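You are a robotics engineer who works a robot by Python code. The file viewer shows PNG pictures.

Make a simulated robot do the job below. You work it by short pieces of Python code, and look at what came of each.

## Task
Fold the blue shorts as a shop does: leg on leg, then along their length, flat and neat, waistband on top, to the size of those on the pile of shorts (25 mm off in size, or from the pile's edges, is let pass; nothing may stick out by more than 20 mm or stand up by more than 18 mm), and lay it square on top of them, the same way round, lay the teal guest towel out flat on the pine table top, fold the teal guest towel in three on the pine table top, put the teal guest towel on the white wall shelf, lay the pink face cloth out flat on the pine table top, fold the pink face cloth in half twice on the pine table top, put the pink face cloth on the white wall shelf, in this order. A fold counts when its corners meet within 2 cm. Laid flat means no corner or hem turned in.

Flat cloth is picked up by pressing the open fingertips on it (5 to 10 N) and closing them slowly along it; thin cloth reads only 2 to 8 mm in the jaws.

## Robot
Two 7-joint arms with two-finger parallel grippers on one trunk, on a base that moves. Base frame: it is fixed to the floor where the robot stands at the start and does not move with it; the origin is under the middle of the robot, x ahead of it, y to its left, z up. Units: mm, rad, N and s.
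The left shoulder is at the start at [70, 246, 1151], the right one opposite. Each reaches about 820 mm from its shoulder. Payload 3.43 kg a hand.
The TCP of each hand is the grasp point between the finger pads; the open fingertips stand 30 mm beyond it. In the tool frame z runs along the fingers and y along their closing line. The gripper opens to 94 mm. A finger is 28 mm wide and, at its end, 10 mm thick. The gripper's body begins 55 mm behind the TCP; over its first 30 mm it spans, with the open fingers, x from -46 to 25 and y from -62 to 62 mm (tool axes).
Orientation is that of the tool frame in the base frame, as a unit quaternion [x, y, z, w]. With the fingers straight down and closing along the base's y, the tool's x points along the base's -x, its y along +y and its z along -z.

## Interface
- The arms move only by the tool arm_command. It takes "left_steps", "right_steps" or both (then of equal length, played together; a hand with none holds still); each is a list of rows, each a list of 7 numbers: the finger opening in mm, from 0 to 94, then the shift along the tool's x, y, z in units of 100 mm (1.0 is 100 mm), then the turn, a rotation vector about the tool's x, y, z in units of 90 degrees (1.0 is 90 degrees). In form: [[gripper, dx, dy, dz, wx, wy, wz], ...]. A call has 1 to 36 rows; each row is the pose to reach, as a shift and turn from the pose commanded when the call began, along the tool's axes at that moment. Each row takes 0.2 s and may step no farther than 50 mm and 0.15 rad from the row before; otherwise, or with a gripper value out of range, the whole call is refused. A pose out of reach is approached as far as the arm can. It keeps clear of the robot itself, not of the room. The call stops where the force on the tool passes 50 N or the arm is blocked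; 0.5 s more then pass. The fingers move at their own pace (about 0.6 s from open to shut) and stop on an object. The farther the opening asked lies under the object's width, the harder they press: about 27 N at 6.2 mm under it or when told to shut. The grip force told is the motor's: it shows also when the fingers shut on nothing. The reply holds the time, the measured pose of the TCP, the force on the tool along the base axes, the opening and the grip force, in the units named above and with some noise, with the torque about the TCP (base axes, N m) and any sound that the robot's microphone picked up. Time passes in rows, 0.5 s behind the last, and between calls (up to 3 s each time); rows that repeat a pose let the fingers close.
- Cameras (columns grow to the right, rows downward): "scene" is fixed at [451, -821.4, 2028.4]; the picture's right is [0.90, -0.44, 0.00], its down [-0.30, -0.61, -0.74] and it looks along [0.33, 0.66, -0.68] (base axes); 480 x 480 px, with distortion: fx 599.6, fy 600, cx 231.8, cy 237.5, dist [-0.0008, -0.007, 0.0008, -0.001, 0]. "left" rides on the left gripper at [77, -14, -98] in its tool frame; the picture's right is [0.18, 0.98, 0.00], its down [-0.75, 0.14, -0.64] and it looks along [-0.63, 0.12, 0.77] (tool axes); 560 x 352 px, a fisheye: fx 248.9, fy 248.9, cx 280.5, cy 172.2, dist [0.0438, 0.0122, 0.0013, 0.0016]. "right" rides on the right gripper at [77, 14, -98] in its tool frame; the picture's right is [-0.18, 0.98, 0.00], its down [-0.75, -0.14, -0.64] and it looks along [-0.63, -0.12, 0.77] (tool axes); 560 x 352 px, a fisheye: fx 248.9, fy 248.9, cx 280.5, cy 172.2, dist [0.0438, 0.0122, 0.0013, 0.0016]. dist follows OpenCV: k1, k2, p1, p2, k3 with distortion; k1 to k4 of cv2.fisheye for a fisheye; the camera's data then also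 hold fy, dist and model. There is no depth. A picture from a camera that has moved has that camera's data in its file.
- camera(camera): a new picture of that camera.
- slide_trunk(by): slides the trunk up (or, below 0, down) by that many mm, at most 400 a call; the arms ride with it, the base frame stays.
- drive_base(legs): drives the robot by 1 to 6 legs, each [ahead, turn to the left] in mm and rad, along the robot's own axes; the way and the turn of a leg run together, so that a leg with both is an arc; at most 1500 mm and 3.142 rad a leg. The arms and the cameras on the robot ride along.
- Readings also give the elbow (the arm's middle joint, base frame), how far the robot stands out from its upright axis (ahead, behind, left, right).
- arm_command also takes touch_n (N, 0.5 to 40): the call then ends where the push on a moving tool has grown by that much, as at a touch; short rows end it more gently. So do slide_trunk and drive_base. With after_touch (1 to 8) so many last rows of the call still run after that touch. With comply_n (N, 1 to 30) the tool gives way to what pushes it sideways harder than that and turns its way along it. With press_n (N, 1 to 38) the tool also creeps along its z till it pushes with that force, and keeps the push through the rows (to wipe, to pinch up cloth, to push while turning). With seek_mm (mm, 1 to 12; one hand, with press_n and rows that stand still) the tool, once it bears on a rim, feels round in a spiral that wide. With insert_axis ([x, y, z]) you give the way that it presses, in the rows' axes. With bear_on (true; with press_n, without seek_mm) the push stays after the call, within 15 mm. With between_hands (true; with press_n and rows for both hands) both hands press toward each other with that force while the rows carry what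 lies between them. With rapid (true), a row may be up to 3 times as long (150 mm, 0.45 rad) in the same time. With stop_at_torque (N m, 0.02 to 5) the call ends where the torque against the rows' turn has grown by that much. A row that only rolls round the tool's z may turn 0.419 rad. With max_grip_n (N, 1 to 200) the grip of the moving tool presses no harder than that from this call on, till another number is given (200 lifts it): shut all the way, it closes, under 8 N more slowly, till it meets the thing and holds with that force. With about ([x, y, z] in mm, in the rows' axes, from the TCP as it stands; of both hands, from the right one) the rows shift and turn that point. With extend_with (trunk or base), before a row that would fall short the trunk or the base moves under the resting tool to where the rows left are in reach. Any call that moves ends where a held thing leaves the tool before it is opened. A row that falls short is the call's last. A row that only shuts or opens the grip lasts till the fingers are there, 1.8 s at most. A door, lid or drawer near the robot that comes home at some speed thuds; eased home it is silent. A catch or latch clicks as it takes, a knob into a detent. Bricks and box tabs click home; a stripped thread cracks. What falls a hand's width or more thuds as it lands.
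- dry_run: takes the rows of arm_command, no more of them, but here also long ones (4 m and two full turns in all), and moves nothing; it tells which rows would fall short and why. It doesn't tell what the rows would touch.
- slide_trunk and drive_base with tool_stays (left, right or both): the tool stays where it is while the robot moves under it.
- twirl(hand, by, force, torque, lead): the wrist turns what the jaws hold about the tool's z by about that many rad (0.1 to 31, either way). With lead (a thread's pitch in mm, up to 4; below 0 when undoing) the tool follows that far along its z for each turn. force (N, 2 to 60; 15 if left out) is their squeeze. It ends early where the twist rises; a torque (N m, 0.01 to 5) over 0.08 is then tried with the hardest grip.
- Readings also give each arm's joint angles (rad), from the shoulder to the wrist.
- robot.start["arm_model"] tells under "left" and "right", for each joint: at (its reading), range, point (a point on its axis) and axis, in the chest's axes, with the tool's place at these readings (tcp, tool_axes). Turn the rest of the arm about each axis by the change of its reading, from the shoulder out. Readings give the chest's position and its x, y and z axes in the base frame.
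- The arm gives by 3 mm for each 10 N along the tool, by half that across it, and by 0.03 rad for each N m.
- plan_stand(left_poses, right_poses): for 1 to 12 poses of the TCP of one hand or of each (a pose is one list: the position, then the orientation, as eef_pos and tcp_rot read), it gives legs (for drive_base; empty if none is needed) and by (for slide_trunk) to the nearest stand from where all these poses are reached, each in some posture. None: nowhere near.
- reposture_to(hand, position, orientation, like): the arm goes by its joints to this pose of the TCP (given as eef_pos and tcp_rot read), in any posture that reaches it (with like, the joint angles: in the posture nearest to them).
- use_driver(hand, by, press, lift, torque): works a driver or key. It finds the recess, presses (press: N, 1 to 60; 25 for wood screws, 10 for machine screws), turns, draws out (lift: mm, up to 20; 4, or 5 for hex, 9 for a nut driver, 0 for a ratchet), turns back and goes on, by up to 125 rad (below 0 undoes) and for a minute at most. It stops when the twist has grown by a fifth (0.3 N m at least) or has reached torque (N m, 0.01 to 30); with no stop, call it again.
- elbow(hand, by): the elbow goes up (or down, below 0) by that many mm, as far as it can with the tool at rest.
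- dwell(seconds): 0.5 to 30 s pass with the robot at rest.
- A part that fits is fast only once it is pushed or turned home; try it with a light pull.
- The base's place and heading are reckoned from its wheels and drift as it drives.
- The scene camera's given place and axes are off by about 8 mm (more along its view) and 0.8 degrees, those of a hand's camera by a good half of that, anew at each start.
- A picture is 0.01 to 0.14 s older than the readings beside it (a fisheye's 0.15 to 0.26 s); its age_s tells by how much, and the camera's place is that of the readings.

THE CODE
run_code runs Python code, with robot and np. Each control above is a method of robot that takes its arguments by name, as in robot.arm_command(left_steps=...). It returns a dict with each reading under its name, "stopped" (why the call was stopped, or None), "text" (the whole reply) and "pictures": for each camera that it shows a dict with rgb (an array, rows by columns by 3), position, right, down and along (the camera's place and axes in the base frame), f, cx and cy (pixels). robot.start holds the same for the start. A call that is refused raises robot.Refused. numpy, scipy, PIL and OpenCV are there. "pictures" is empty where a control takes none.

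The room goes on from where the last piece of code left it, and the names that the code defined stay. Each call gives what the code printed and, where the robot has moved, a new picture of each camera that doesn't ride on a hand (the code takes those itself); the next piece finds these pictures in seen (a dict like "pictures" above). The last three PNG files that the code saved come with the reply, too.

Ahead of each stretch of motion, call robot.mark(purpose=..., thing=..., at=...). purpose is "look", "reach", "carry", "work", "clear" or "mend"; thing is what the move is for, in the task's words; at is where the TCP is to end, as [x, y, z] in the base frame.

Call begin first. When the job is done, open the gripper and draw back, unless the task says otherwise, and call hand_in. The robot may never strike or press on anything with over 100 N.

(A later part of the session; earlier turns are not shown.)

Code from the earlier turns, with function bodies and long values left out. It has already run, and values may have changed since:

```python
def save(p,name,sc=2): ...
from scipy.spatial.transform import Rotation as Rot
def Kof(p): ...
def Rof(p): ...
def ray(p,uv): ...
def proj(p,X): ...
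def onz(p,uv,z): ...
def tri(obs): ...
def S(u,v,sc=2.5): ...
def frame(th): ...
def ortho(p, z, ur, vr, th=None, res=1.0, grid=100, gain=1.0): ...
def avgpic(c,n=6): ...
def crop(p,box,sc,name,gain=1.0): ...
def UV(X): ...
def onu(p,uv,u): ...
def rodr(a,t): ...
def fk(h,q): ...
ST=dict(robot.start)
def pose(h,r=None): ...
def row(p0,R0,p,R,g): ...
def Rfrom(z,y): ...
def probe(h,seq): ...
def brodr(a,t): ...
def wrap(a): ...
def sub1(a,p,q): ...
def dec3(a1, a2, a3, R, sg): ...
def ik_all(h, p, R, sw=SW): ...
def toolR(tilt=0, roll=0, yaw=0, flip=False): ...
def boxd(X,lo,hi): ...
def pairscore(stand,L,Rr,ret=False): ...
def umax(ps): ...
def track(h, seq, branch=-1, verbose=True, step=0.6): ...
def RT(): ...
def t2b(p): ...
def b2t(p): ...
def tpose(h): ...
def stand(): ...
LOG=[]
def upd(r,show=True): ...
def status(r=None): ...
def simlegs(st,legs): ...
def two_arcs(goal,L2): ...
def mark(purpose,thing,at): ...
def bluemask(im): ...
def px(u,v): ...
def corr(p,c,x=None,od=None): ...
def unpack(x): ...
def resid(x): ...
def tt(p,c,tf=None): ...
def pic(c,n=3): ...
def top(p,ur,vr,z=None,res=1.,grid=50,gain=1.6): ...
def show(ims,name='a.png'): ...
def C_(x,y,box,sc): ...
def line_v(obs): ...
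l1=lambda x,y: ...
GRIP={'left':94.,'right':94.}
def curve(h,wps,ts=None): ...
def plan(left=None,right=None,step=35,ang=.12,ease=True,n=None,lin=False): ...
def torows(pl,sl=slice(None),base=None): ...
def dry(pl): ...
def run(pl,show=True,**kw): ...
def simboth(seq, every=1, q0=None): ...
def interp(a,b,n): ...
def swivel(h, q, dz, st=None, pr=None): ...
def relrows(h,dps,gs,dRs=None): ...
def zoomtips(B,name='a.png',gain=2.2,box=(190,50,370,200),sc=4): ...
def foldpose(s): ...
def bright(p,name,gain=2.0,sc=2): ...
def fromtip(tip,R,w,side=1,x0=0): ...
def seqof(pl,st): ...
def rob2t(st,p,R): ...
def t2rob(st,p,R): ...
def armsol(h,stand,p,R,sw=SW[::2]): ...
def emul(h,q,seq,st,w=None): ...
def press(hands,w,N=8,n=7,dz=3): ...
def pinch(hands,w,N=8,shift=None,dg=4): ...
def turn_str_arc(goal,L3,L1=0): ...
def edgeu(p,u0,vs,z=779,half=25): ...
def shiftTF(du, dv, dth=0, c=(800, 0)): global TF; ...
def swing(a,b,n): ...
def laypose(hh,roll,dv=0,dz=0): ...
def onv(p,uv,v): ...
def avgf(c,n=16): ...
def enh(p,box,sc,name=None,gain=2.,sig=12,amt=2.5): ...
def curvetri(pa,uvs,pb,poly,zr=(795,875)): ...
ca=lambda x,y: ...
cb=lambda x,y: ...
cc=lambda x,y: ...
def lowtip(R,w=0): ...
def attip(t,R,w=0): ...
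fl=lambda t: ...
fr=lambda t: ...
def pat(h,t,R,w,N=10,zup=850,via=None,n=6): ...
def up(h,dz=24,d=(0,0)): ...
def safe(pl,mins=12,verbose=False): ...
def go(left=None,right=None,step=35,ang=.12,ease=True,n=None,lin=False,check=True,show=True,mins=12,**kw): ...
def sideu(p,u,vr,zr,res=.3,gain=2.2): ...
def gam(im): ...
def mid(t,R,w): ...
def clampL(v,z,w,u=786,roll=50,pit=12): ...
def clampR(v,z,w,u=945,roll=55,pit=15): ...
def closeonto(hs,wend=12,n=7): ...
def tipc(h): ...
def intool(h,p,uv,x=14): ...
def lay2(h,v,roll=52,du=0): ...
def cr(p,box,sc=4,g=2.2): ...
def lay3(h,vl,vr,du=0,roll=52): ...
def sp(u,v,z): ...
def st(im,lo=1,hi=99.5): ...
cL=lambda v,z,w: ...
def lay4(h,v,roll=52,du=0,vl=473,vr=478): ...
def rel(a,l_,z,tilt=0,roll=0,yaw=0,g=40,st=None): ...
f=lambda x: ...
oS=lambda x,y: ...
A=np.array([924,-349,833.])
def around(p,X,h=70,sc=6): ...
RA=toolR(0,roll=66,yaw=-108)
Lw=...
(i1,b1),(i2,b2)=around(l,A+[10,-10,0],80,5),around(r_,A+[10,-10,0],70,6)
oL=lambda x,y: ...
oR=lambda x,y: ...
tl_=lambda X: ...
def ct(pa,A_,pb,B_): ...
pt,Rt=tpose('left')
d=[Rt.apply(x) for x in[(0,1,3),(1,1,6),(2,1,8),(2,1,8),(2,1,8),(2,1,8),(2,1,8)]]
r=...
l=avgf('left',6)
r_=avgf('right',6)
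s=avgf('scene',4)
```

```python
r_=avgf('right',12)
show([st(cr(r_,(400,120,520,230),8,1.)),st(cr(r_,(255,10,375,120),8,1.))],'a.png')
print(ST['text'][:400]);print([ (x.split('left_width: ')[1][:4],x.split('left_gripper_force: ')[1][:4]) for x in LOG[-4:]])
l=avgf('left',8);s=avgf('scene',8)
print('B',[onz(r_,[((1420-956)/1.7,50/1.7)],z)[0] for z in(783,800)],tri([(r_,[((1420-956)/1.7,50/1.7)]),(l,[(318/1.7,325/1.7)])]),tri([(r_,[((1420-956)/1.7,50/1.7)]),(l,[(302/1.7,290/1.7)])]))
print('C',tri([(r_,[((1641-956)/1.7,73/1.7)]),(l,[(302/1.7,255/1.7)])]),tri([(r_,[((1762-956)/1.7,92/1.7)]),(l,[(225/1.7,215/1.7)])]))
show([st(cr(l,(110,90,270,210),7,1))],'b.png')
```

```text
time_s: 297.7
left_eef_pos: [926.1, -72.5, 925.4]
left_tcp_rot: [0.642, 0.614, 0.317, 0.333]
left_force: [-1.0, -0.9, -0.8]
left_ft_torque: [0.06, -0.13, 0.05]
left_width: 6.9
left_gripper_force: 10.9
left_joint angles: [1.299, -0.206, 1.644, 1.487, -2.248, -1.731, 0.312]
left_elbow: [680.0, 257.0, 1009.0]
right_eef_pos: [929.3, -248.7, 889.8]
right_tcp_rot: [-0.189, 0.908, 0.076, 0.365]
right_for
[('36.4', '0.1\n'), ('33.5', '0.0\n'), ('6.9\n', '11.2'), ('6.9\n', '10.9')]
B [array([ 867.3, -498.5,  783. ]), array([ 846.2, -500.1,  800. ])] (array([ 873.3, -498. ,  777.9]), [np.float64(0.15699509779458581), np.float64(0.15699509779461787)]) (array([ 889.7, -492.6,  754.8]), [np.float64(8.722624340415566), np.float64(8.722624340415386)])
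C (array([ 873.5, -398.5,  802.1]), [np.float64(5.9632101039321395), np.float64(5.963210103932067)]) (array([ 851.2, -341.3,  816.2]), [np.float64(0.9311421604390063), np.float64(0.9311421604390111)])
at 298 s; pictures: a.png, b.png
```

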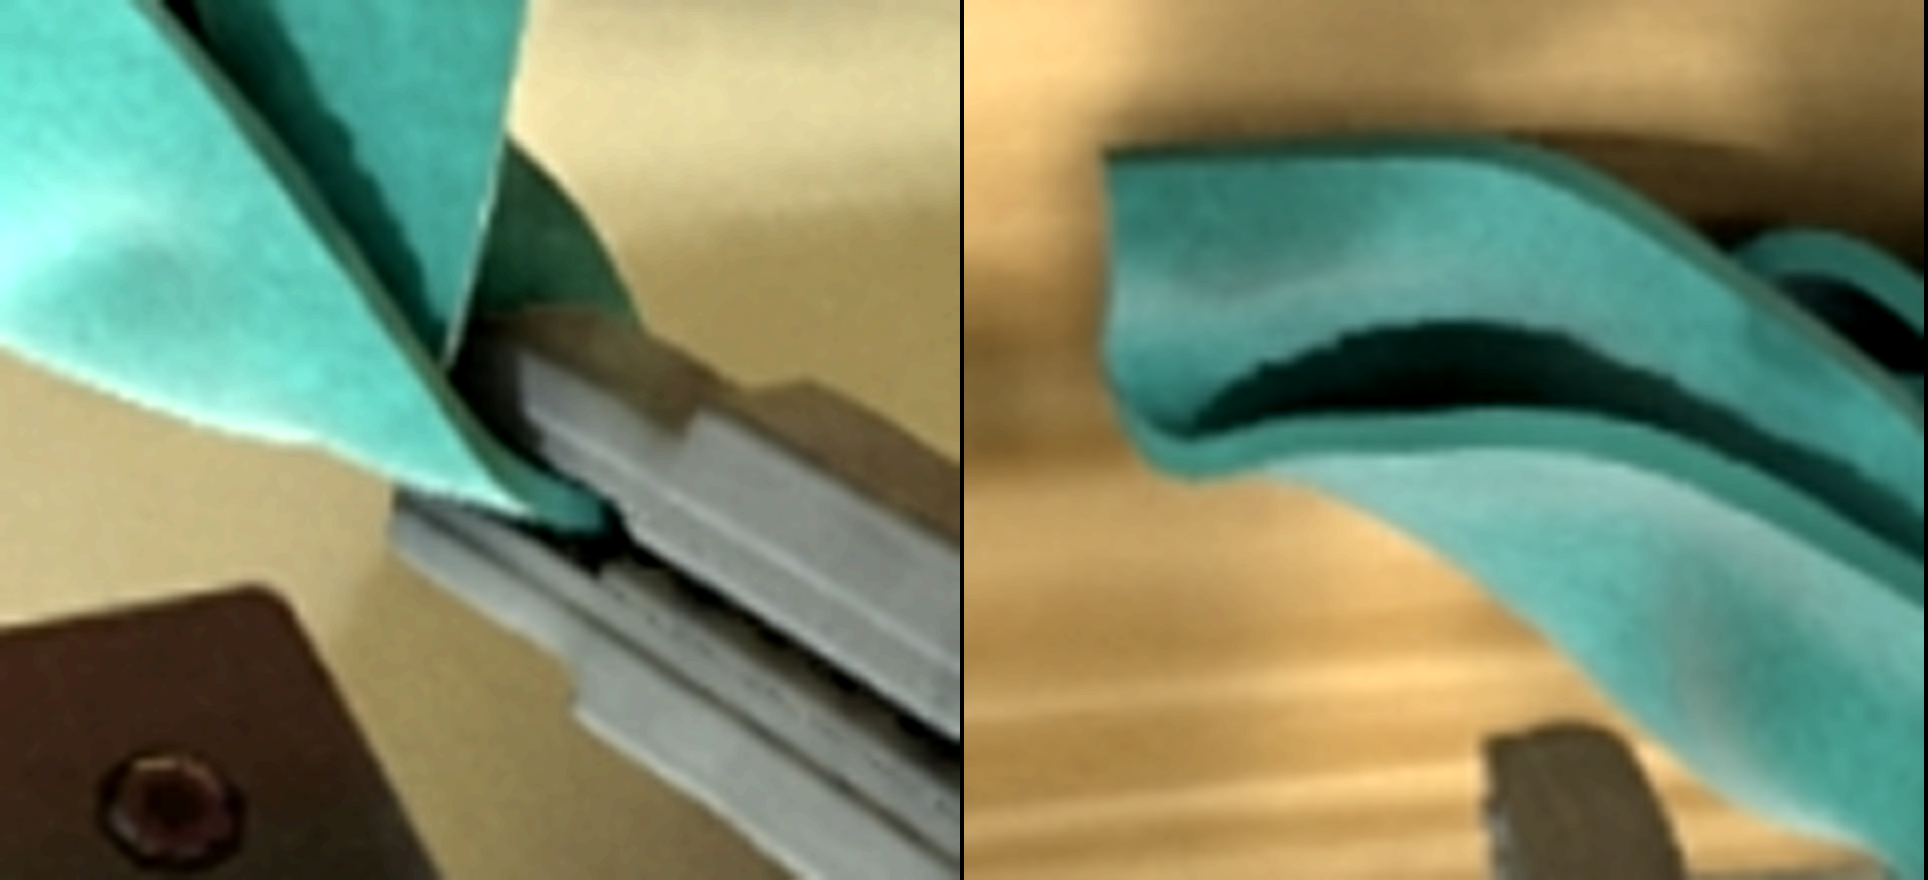

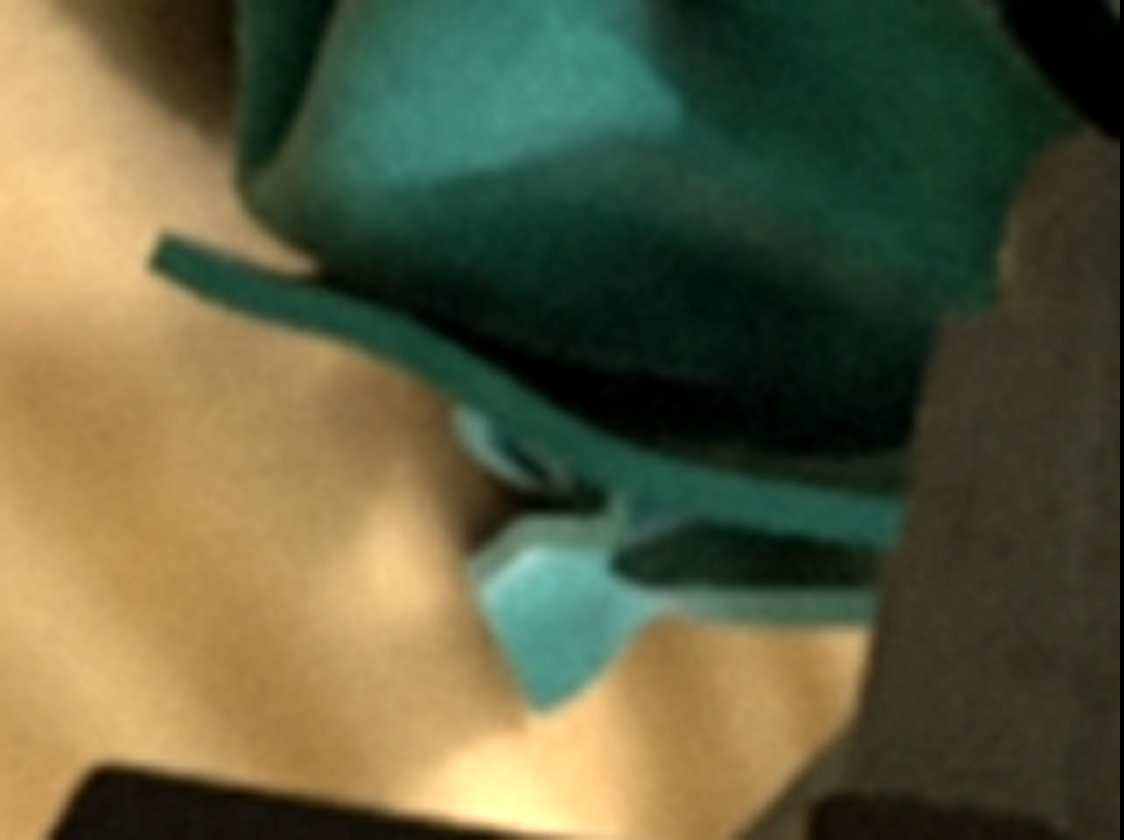

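```python
mark('mend','teal guest towel',(865,-270,930))
r=go([(np.array([865,-270,930.]),toolR(0,roll=90,yaw=-110),0)],step=25,ang=.12)
r0=avgf('right',4);print(ST['left_width'],ST['left_gripper_force'])
show([cr(r0,(0,0,560,352),1.7,1.8),cr(avgf('left',4),(0,0,560,352),1.7,2.2)],'a.png')
```

```text
safe {'left': {'table': 93}} gap 107 Eend {'left': array([ 750.,  113., 1018.])}
dry 7 every row is in reach
extra {"left joints allow a turn about the tool's z of": [1.92, -2.094]}
L [ 864.9 -270.6  929.6] z [0.94, -0.34, -0.0] y [0.0, -0.0, 1.0] F [-3.1 -1.5 -0.3] w 6.9 g 11.2 elb [ 750.  105. 1041.] q [ 1.5 -0.   1.2  1.8 -2.8 -1.8  0.9]
R [ 835.8 -505.1  889.9] z [0.69, 0.1, -0.72] y [-0.14, 0.99, 0.0] F [-1.1 -1.6 -0.7] w 48.6 g 0.1 elb [ 396. -640. 1085.] q [ 1.5  1.9  1.5  2.4 -1.8 -0.8  0.7]
stand [ 399.9 -112.1    0.7 1081.3] t 299.7
6.9 11.2
at 300 s; pictures: scene, a.png
```

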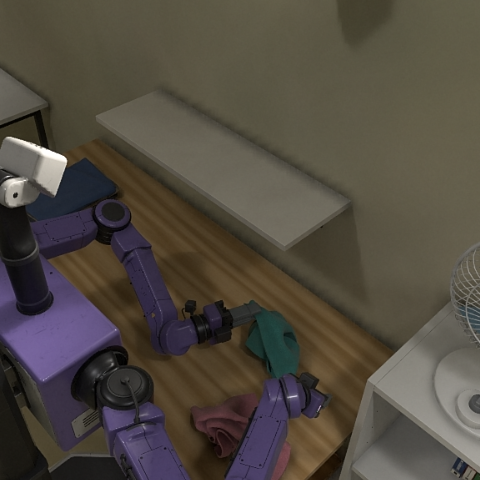

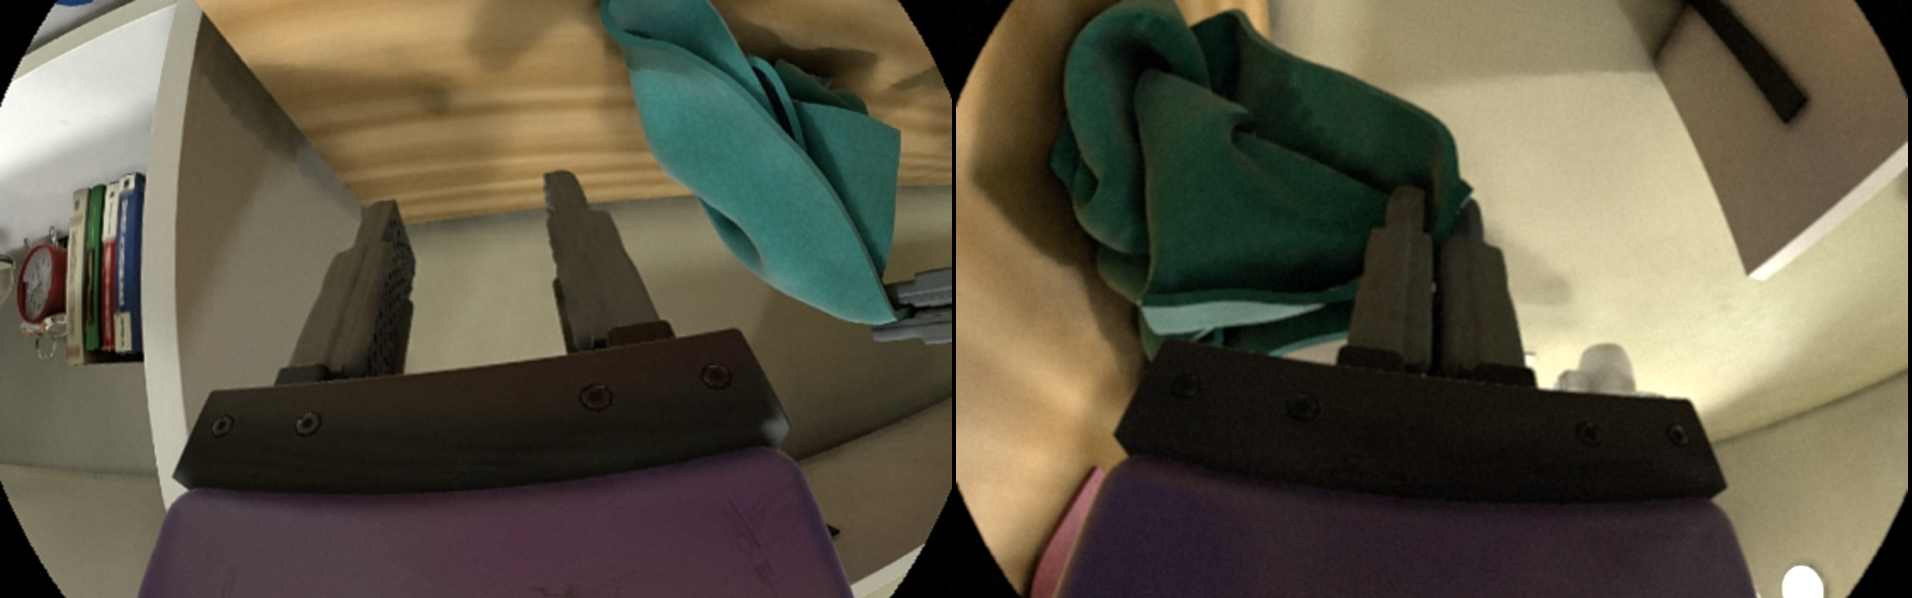

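```python
r=upd(robot.arm_command(left_steps=relrows('left',[(0,0,3),(0,0,3),(0,0,3),(0,0,3)],[13,13,0,0])));print(r['stopped'],r['text'][-300:])
r0=avgf('right',4);l=avgf('left',4)
show([cr(r0,(0,0,560,352),1.7,1.8),cr(l,(0,0,560,352),1.7,2.2)],'a.png')
```

```text
extra {'left_mean force': [-2.5, -1.59, -0.32], 'right_mean force': [-0.59, -1.84, -1.08], "left joints allow a turn about the tool's z of": [1.92, -2.094]}
L [ 864.9 -270.6  932.5] z [0.94, -0.34, -0.0] y [0.0, 0.0, 1.0] F [-2.8 -0.8 -0.1] w 2.9 g 27.1 elb [ 751.  103. 1049.] q [ 1.5 -0.   1.2  1.8 -2.7 -1.8  0.9]
R [ 835.8 -505.   889.9] z [0.69, 0.1, -0.72] y [-0.14, 0.99, 0.0] F [-1.1 -1.7 -0.9] w 48.6 g 0.0 elb [ 396. -640. 1086.] q [ 1.5  1.9  1.5  2.4 -1.8 -0.8  0.7]
stand [ 399.9 -112.1    0.7 1081.9] t 301.3
None turn about the tool's z of: [1.92, -2.094]
trunk travel left (down, up): [-662.0, 178.0]
robot x, y, heading: [403.6, 12.4, 0.285]
stands out: [500.0, 270.0, 310.0, 590.0]
chest position: [401.0, 10.2, 1081.9]
chest axes: [[0.9594, 0.2819, -0.0001], [-0.2819, 0.9594, 0.0003], [0.0002, -0.0002, 1.0]]
at 302 s; pictures: scene, a.png
```

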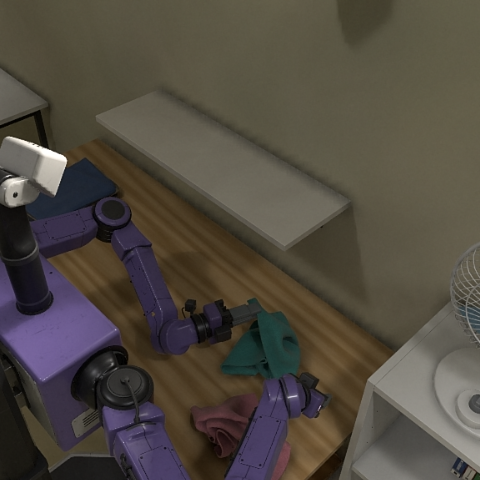

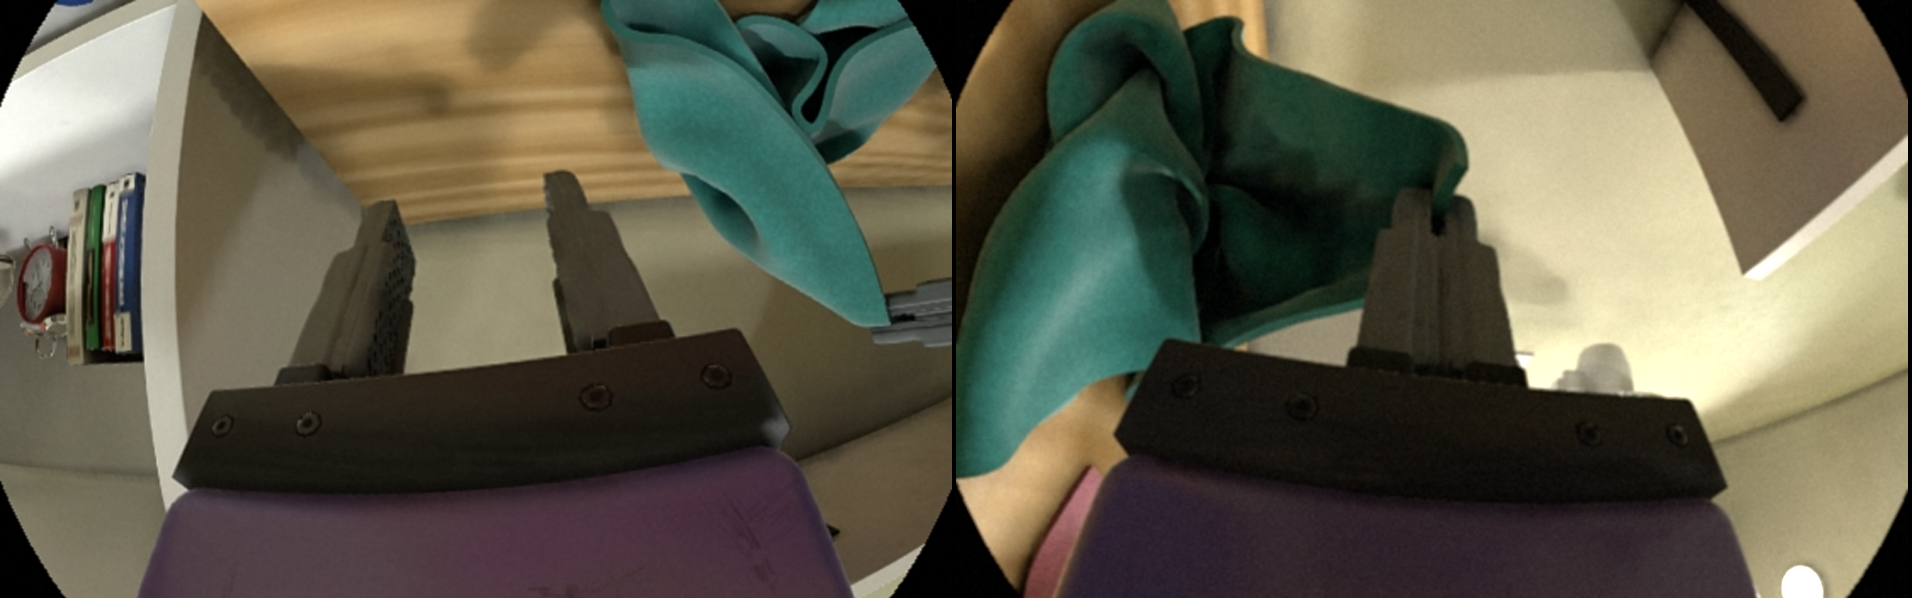

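```python
Lw=[(np.array([850,-235,1010.]),toolR(0,roll=78,yaw=-106),0),(np.array([810,-150,1140.]),toolR(0,roll=58,yaw=-98),0),(np.array([770,-80,1300.]),toolR(0,roll=40,yaw=-90),0)]
Rw=[(np.array([825,-490,925.]),toolR(46,yaw=25),50),(np.array([795,-430,975.]),toolR(56,yaw=58),55),(np.array([770,-340,1000.]),toolR(68,yaw=88),60)]
pl=plan(Lw,Rw,35,ang=.13);ok=safe(pl) and dry(pl);q=simboth(seqof(pl,stand()),every=5);print(q)
if ok:
    mark('carry','teal guest towel',Lw[-1][0]);r=run(pl);print(r['stopped'])
    l=avgf('left',4);r_=avgf('right',4);s=avgf('scene',4)
    show([cr(l,(0,0,560,352),1.7,2.0),cr(r_,(0,0,560,352),1.7,1.8)],'a.png')
    show([cr(s,(100,140,340,400),4,1.8)],'b.png')
```

```text
safe {'left': {}, 'right': {'case': 48}} gap 169 Eend {'left': array([ 660.,  215., 1285.]), 'right': array([ 455., -648., 1069.])}
dry 15 every row is in reach
0 gap 171 | l shelf 135 mg 0.14 err 0 E [ 754.  106. 1050.] | r shelf 245 mg 0.14 err 0 E [ 394. -637. 1087.]
5 gap 182 | l shelf 110 mg 0.38 err 0 E [ 756.  160. 1089.] | r shelf 219 mg 0.19 err 0 E [ 371. -630. 1074.]
10 gap 305 | l shelf 180 mg 0.37 err 0 E [ 711.  206. 1224.] | r shelf 177 mg 0.26 err 0 E [ 411. -641. 1062.]
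14 gap 366 | l shelf 248 mg 0.29 err 0 E [ 660.  215. 1285.] | r shelf 152 mg 0.29 err 0 E [ 455. -648. 1069.]
{'left': array([ 2.3,  0.4,  2. ,  1.7, -0.4, -2.6,  0.8]), 'right': array([ 1.8,  1.8,  1.3,  2.2, -0.1, -1.3, -1. ])}
extra {"left joints allow a turn about the tool's z of": [4.014, -2.793], "right joints allow a turn about the tool's z of": [4.014, -2.094]}
L [ 768.4  -79.7 1300. ] z [0.65, -0.0, -0.76] y [0.76, 0.0, 0.65] F [-1.6 -1.1 -1.3] w 2.9 g 26.9 elb [ 639.  222. 1296.] q [ 2.4  0.4  1.9  1.7 -0.5 -2.4  0.7]
R [ 768.6 -340.3  999.9] z [0.04, 0.93, -0.38] y [-1.0, 0.04, -0.0] F [ 0.3 -1.   0.4] w 58.7 g 0.0 elb [ 454. -649. 1068.] q [ 1.8  1.7  1.3  2.2 -0.1 -1.3 -1. ]
stand [ 399.9 -112.1    0.7 1080.8] t 305.3
None
at 306 s; pictures: scene, a.png, b.png
```

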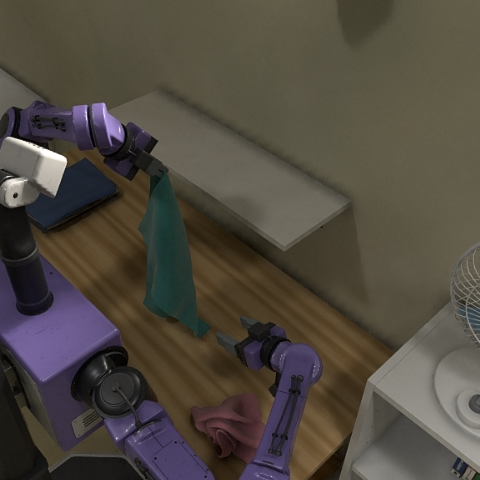

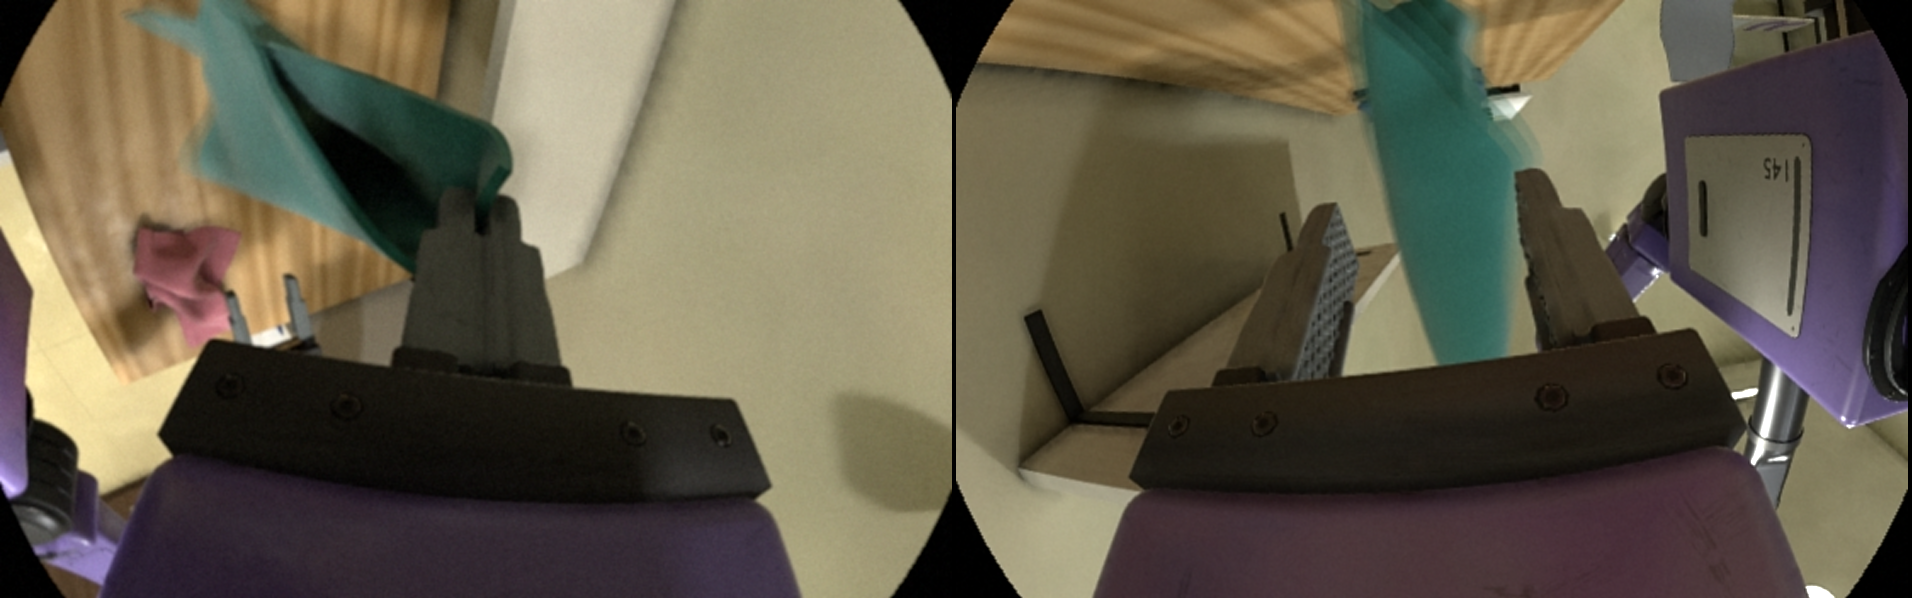

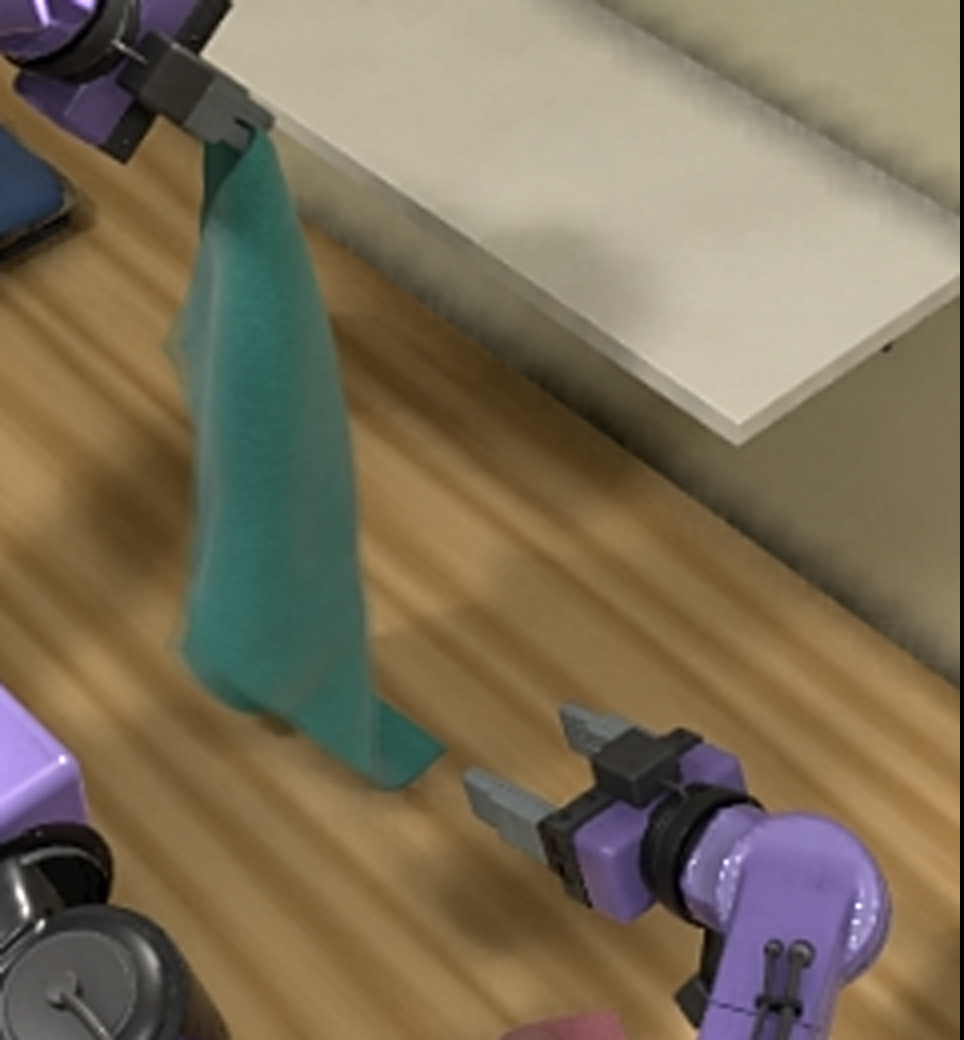

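```python
l=avgf('left',4);r_=avgf('right',4);s=avgf('scene',4)
show([cr(l,(40,0,340,200),3,2.2),cr(r_,(180,0,400,230),3,1.8)],'a.png')
show([cr(s,(100,140,260,360),5,1.8)],'b.png')
print(ST['left_width'])
```

```text
2.9
at 311 s; pictures: a.png, b.png
```

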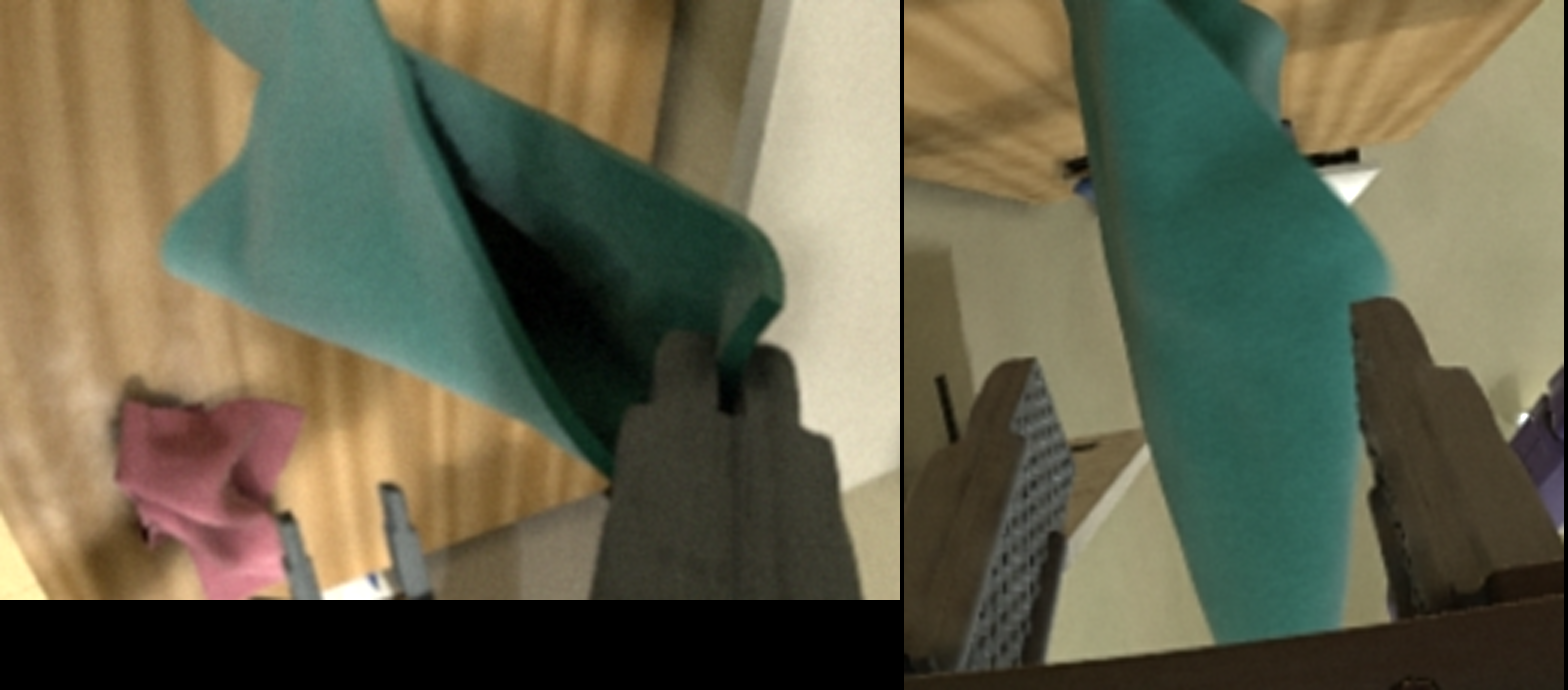

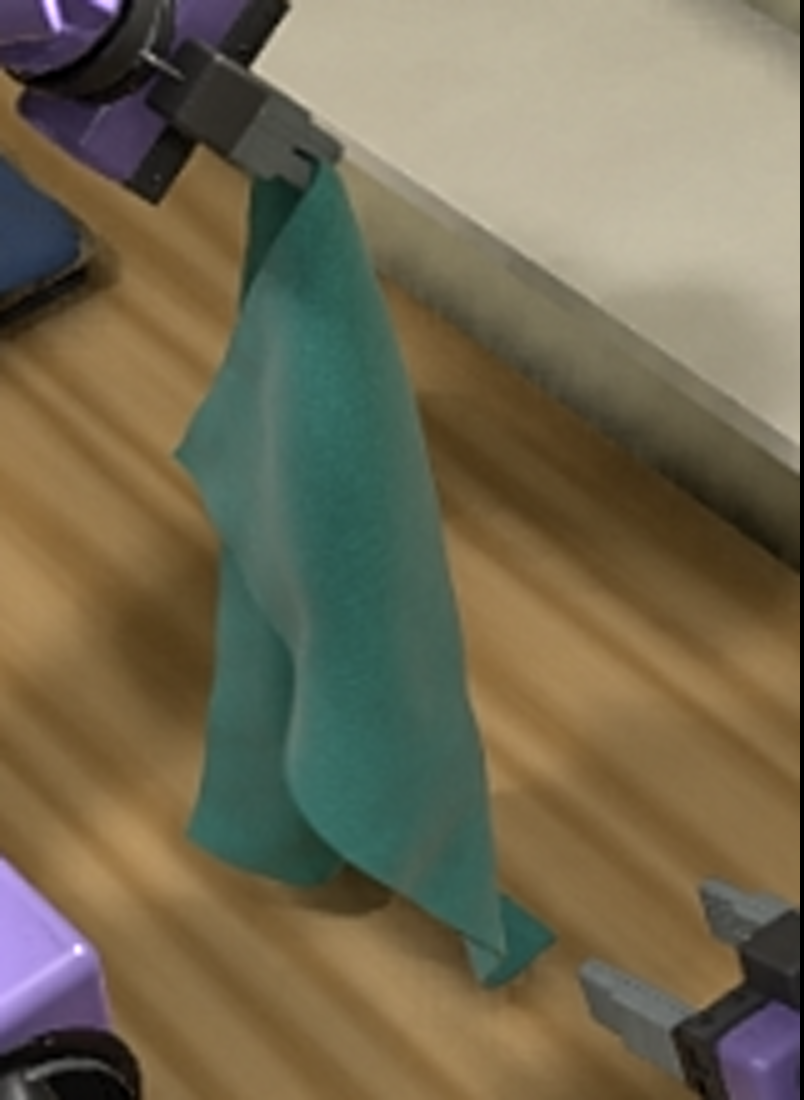

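```python
oS=lambda x,y:(s,[C_(x,y,(100,140),5)]);oL=lambda x,y:(l,[C_(x,y,(40,0),3)]);oR=lambda x,y:(r_,[C_(x-904,y,(180,0),3)])
tl_=lambda X:''
print('tip',tipc('left'),proj(s,tipc('left')[None]),C_(325,170,(100,140),5))
print('B',tri([oS(178,455),oR(1390,280)]))
print('short');ct(oL,[(560,410),(500,290),(450,170),(410,60),(380,0)],oS,[(320,165),(290,215),(250,285),(225,360),(178,455)])
print('long from B');ct(oR,[(1370,230),(1320,175),(1260,100),(1200,30)],oS,[(178,455),(220,540),(260,600),(295,650),(290,760),(320,835),(400,890),(500,950)])
print('D',tri([oS(190,835),oL(190,0)]),'C',onz(s,[C_(555,937,(100,140),5)],785))
```

```text
tip [ 787.8  -79.7 1277.2] [[160.9 169.3]] (164.6, 173.6)
B (array([ 730.1,   25.2, 1009.2]), [np.float64(54.15799570555769), np.float64(54.157995705557475)])
short
   (560, 410) [ 765.  -89. 1251.] 0.1 
   (500, 290) [ 764.  -72. 1224.] 0.1 
   (450, 170) [ 766.  -53. 1190.] 0.0 
   (410, 60) [ 769.  -31. 1148.] 0.0 
   (380, 0) [ 769.  -16. 1119.] 0.1 
long from B
   (1370, 230) [ 715. -150.  952.] 0.0 
   (1320, 175) [ 729. -121.  924.] 0.0 
   (1260, 100) [ 750. -207.  907.] 0.0 
   (1200, 30) [ 770. -128.  852.] 0.1 
D (array([727.8, -23. , 843.5]), [np.float64(9.265540135060903), np.float64(9.265540135060904)]) C [[ 841.8 -163.4  785. ]]
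at 311 s; pictures: none, as the robot has not moved
```

```python
def lean(psi,a,dirdeg):
    d=np.radians(dirdeg);ax=np.array([-np.sin(d),np.cos(d),0.]);return Rot.from_rotvec(-ax*np.radians(a))*toolR(0,yaw=psi)
print(lean(-90,40,0).apply([0,0,1]),(lean(-90,40,0).inv()*toolR(0,roll=40,yaw=-90)).magnitude())
for nm,psis,ends in[('-',(-135,-180,-225,-265),(12,-40)),('+',(-50,-10,30,70),(12,20)),('+',(-50,-10,30,70),(15,60)),('-',(-135,-180,-225,-265),(15,-80))]:
    Lw=[]
    for i,ps in enumerate(psis):
        f=(i+1)/4;Lw.append((np.array([770,-80,1300.])*(1-f)+f*np.array([790,-40,1345.]),lean(ps,40*(1-f)+ends[0]*f,ends[1]*f),0))
    pl=plan(Lw,None,35,ang=.135);print(nm,ends);safe(pl);dry(pl)
    o=emul('left',ST['left_joint angles'],zip(pl['left'][0],pl['left'][1]),stand());print(o[-1]['q'],min(x['mg'] for x in o))
```

```text
[ 0.6 -0.  -0.8] 2.2887833992611187e-16
- (12, -40)
safe {'left': {}} gap 367 Eend {'left': array([ 639.,  203., 1305.])}
dry 27 every row is in reach
[ 2.5  0.3  1.7  1.1  0.4 -2.9 -2.2] 0.009999999999999787
+ (12, 20)
safe {'left': {}} gap 367 Eend {'left': array([ 538.,  142., 1363.])}
dry 25 every row is in reach
[ 3.   0.1  0.9  1.1  0.5 -2.5  2.9] 0.009999999999999787
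+ (15, 60)
safe {'left': {}} gap 366 Eend {'left': array([ 541.,  102., 1360.])}
dry 25 every row is in reach
[ 3.  -0.   0.8  1.   0.8 -2.8  3. ] 0.009999999999999787
- (15, -80)
safe {'left': {}} gap 367 Eend {'left': array([ 655.,  208., 1290.])}
dry 27 every row is in reach
[ 2.4  0.3  1.8  1.1  0.4 -2.9 -2.2] 0.009999999999999787
at 313 s; pictures: scene
```

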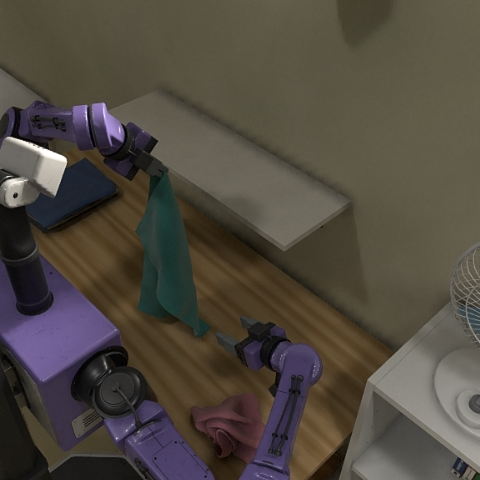

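```python
Lw=[]
for f,ps in((.2,-115),(.45,-170),(.72,-225),(1,-275)):
    Lw.append((np.array([770,-80,1300.])*(1-min(1,f*1.6))+min(1,f*1.6)*np.array([785,-40,1350.]),lean(ps,40*(1-f)+15*f,-80*f),0))
mark('carry','teal guest towel',Lw[-1][0])
r=go(Lw,None,35,ang=.13)
l=avgf('left',2);r_=avgf('right',2);s=avgf('scene',2)
show([cr(l,(0,0,560,352),1.7,2.0),cr(r_,(0,0,560,352),1.7,1.8)],'a.png')
show([cr(s,(100,130,260,350),5,1.8)],'b.png')
```

```text
safe {'left': {}} gap 368 Eend {'left': array([ 650.,  208., 1295.])}
dry 30 every row is in reach
extra {"left joints allow a turn about the tool's z of": [0.524, -6.283]}
L [ 786.2  -40.7 1349.9] z [0.04, -0.25, -0.97] y [-1.0, 0.08, -0.06] F [-0.3  0.3 -1.3] w 2.9 g 26.9 elb [ 636.  207. 1304.] q [ 2.5  0.3  1.7  1.1  0.4 -2.7 -2.5]
R [ 768.6 -340.3  999.8] z [0.03, 0.93, -0.38] y [-1.0, 0.04, -0.0] F [-0.7 -1.6  0. ] w 58.7 g 0.1 elb [ 454. -649. 1068.] q [ 1.8  1.7  1.3  2.2 -0.1 -1.3 -1. ]
stand [ 399.9 -112.1    0.7 1081.2] t 319.3
at 320 s; pictures: scene, a.png, b.png
```

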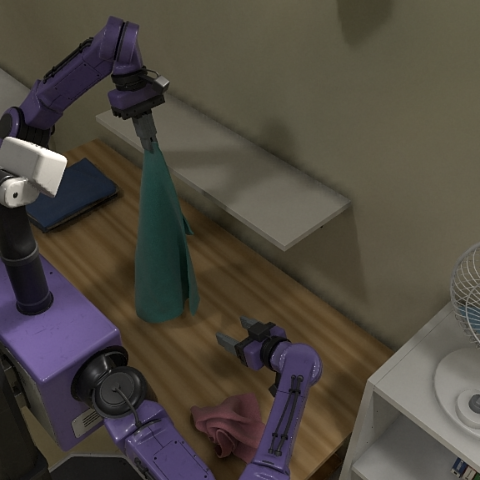

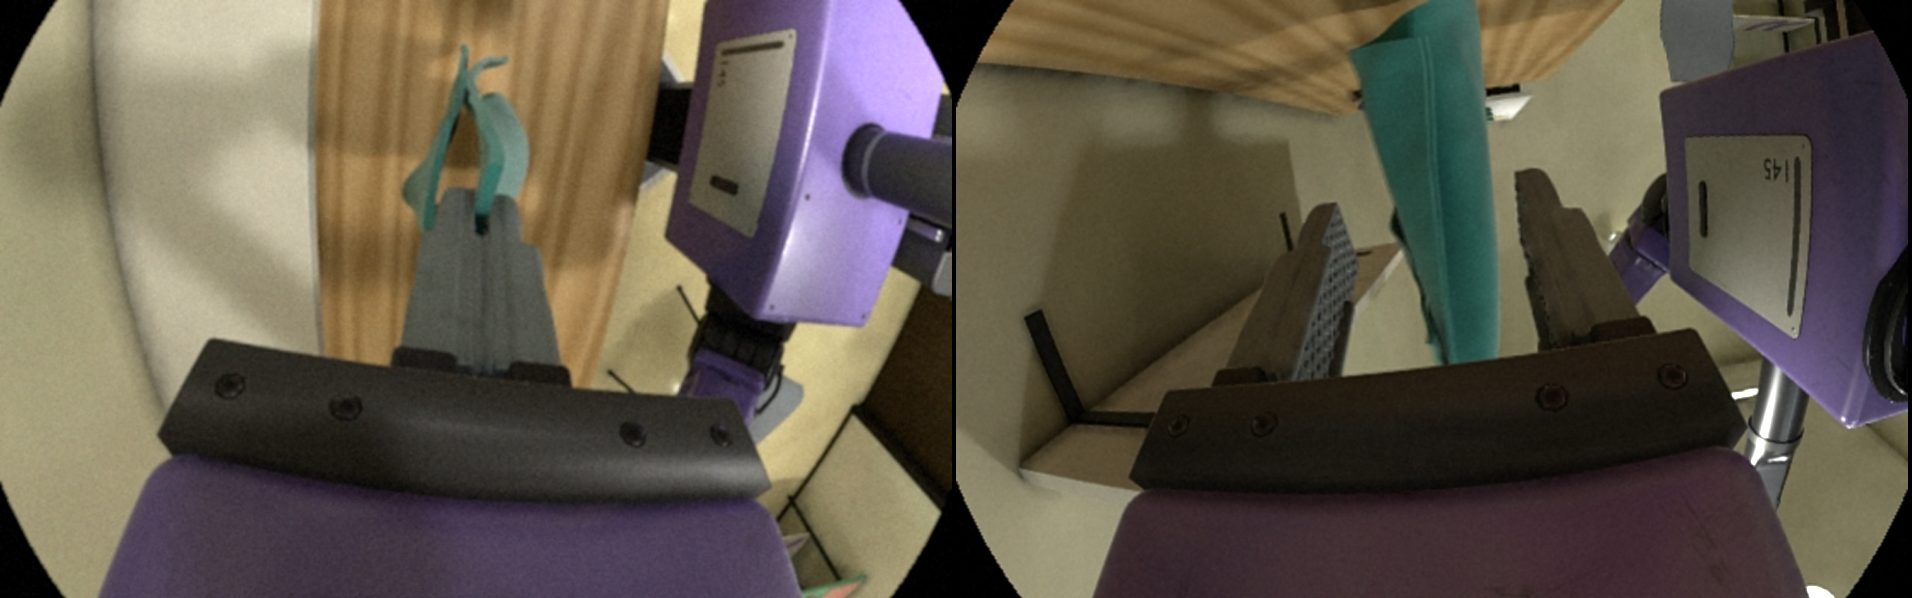

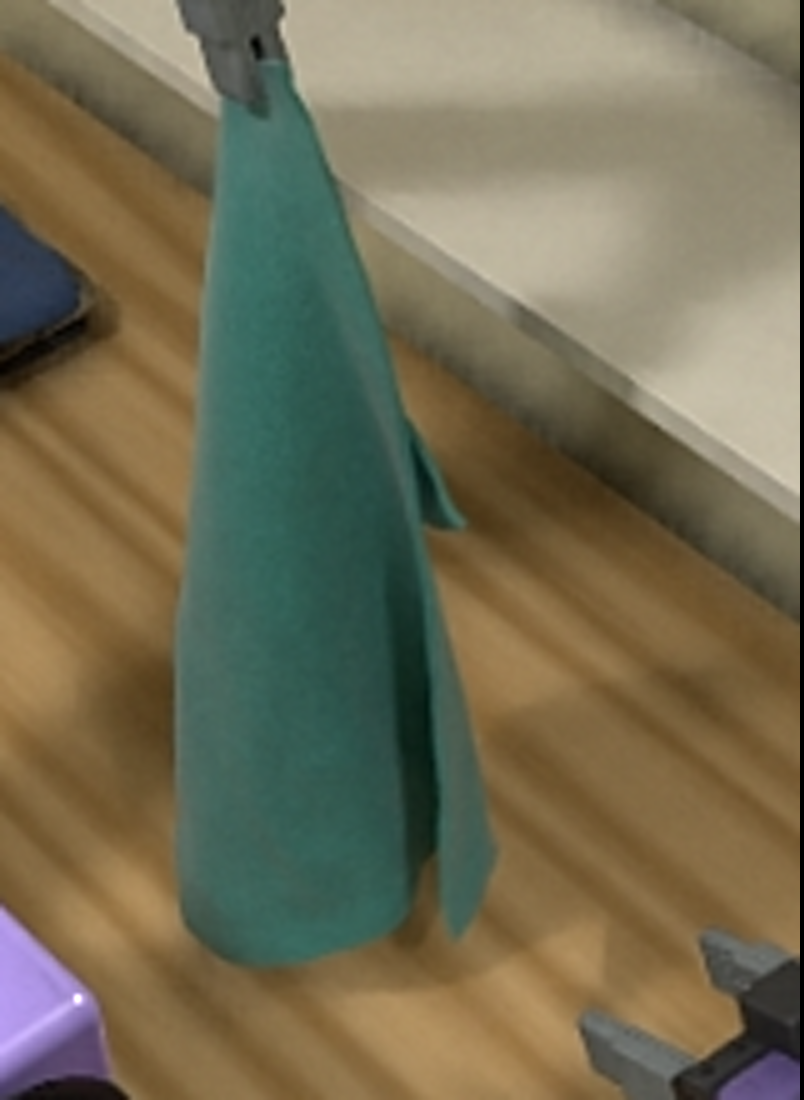

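```python
l=avgf('left',2);r_=avgf('right',2);s=avgf('scene',2)
show([cr(l,(220,10,330,150),6,2.0),cr(r_,(210,0,340,220),4,2.0),cr(s,(140,180,220,330),6,1.8)],'a.png')
print(l['position'],r_['position'])
```

```text
[ 789.4  -92.4 1466.3] [ 751.5 -459.8  965.8]
at 324 s; pictures: a.png
```

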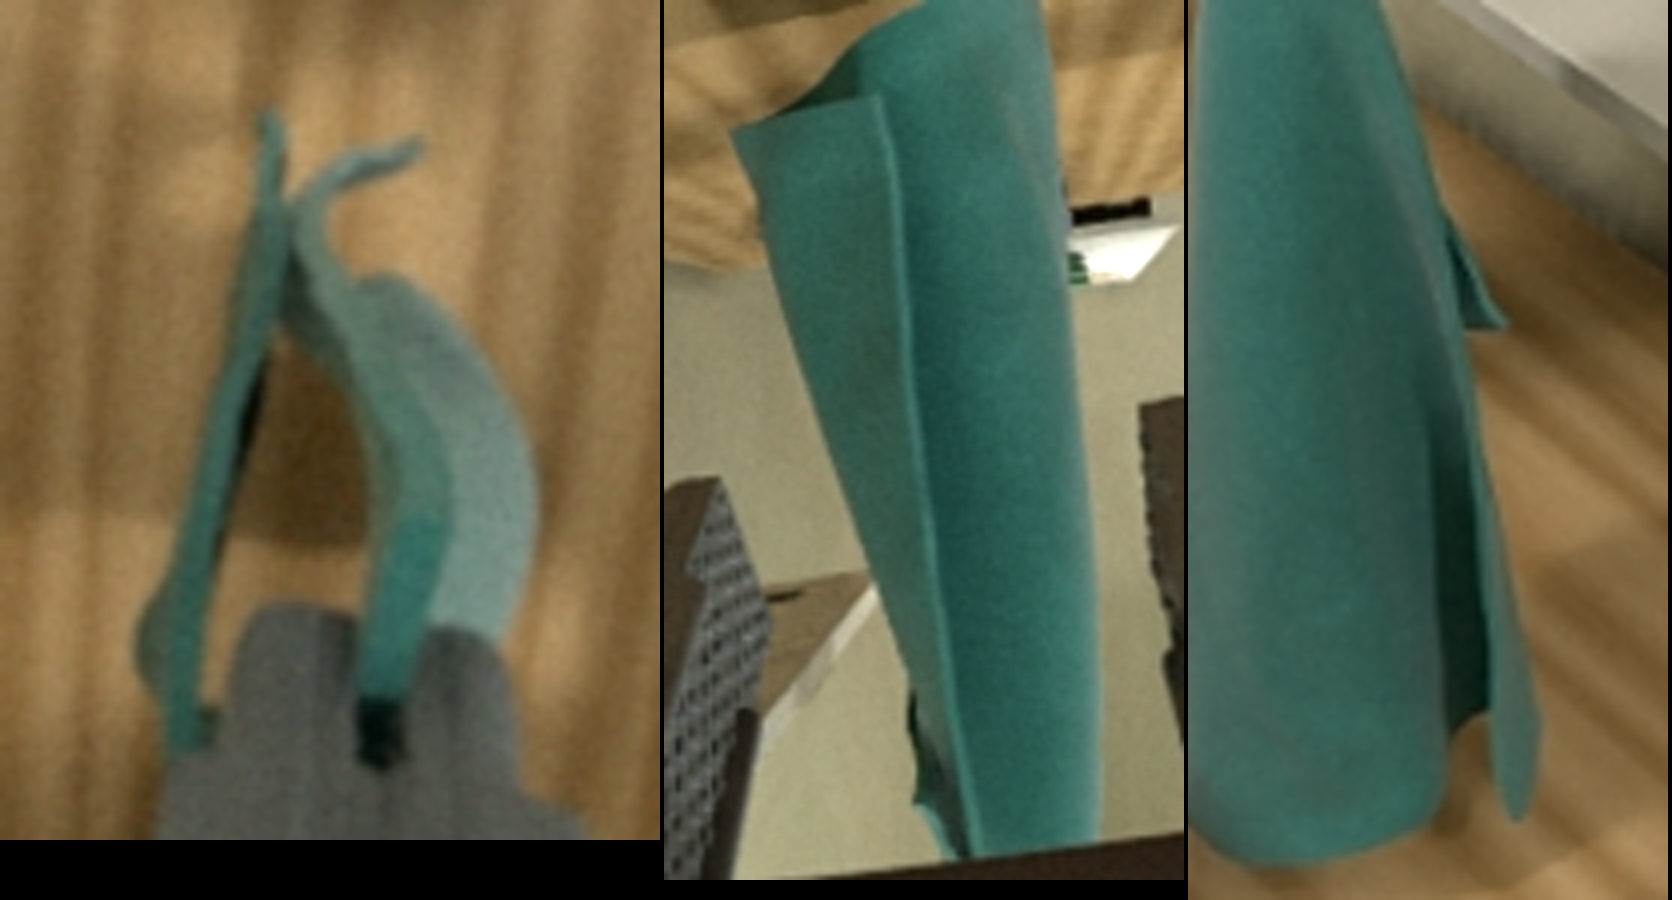

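```python
oL=lambda x,y:(l,[C_(x,y,(220,10),6)]);oR=lambda x,y:(r_,[C_(x-664,y,(210,0),4)]);oS=lambda x,y:(s,[C_(x-1188,y,(140,180),6)])
print('B',tri([oL(268,112),oR(915,803)]),tri([oL(268,112),oS(1505,328)]))
print('D',tri([oL(420,148),oR(878,95)]),'ridge',tri([oL(305,220),oR(735,130)]))
print('long edge');ct(oR,[(965,840),(945,680),(925,520),(905,330)],oL,[(410,520),(400,420),(350,300),(320,240),(325,200),(370,170),(420,148)])
print('ridge');ct(oR,[(935,790),(905,660),(850,510),(790,320)],oL,[(380,480),(350,380),(300,300),(295,230),(320,180)])
print('short');ct(oL,[(268,150),(262,230),(240,330),(215,450)],oS,[(1505,328),(1475,265),(1445,205),(1420,130),(1380,0)])
```

```text
B (array([ 821.7, -136.9, 1108.5]), [np.float64(0.2521126136943446), np.float64(0.25211261369426324)]) (array([ 820.4, -135.9, 1110.3]), [np.float64(1.5989204801215369), np.float64(1.5989204801217176)])
D (array([ 786.9, -157.7,  875.5]), [np.float64(1.6238343475936252), np.float64(1.6238343475936348)]) ridge (array([ 833.4, -128.2,  867.1]), [np.float64(7.685249511833607), np.float64(7.685249511833603)])
long edge
   (965, 840) [ 808. -116. 1135.] 1.8 
   (945, 680) [ 805. -124. 1068.] 0.0 
   (925, 520) [ 800. -134. 1009.] 0.0 
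   (905, 330) [802. -93. 944.] 0.0 
ridge
   (935, 790) [ 816. -111. 1115.] 2.8 
   (905, 660) [ 818. -113. 1061.] 1.8 
   (850, 510) [ 824. -117. 1003.] 4.3 
   (790, 320) [ 830. -120.  934.] 5.7 
short
   (268, 150) [ 820. -127. 1116.] 0.0 
   (262, 230) [ 817. -107. 1152.] 0.0 
   (240, 330) [ 814.  -88. 1215.] 0.0 
   (215, 450) [ 817.  -71. 1230.] 2.8
at 324 s; pictures: none, as the robot has not moved
```

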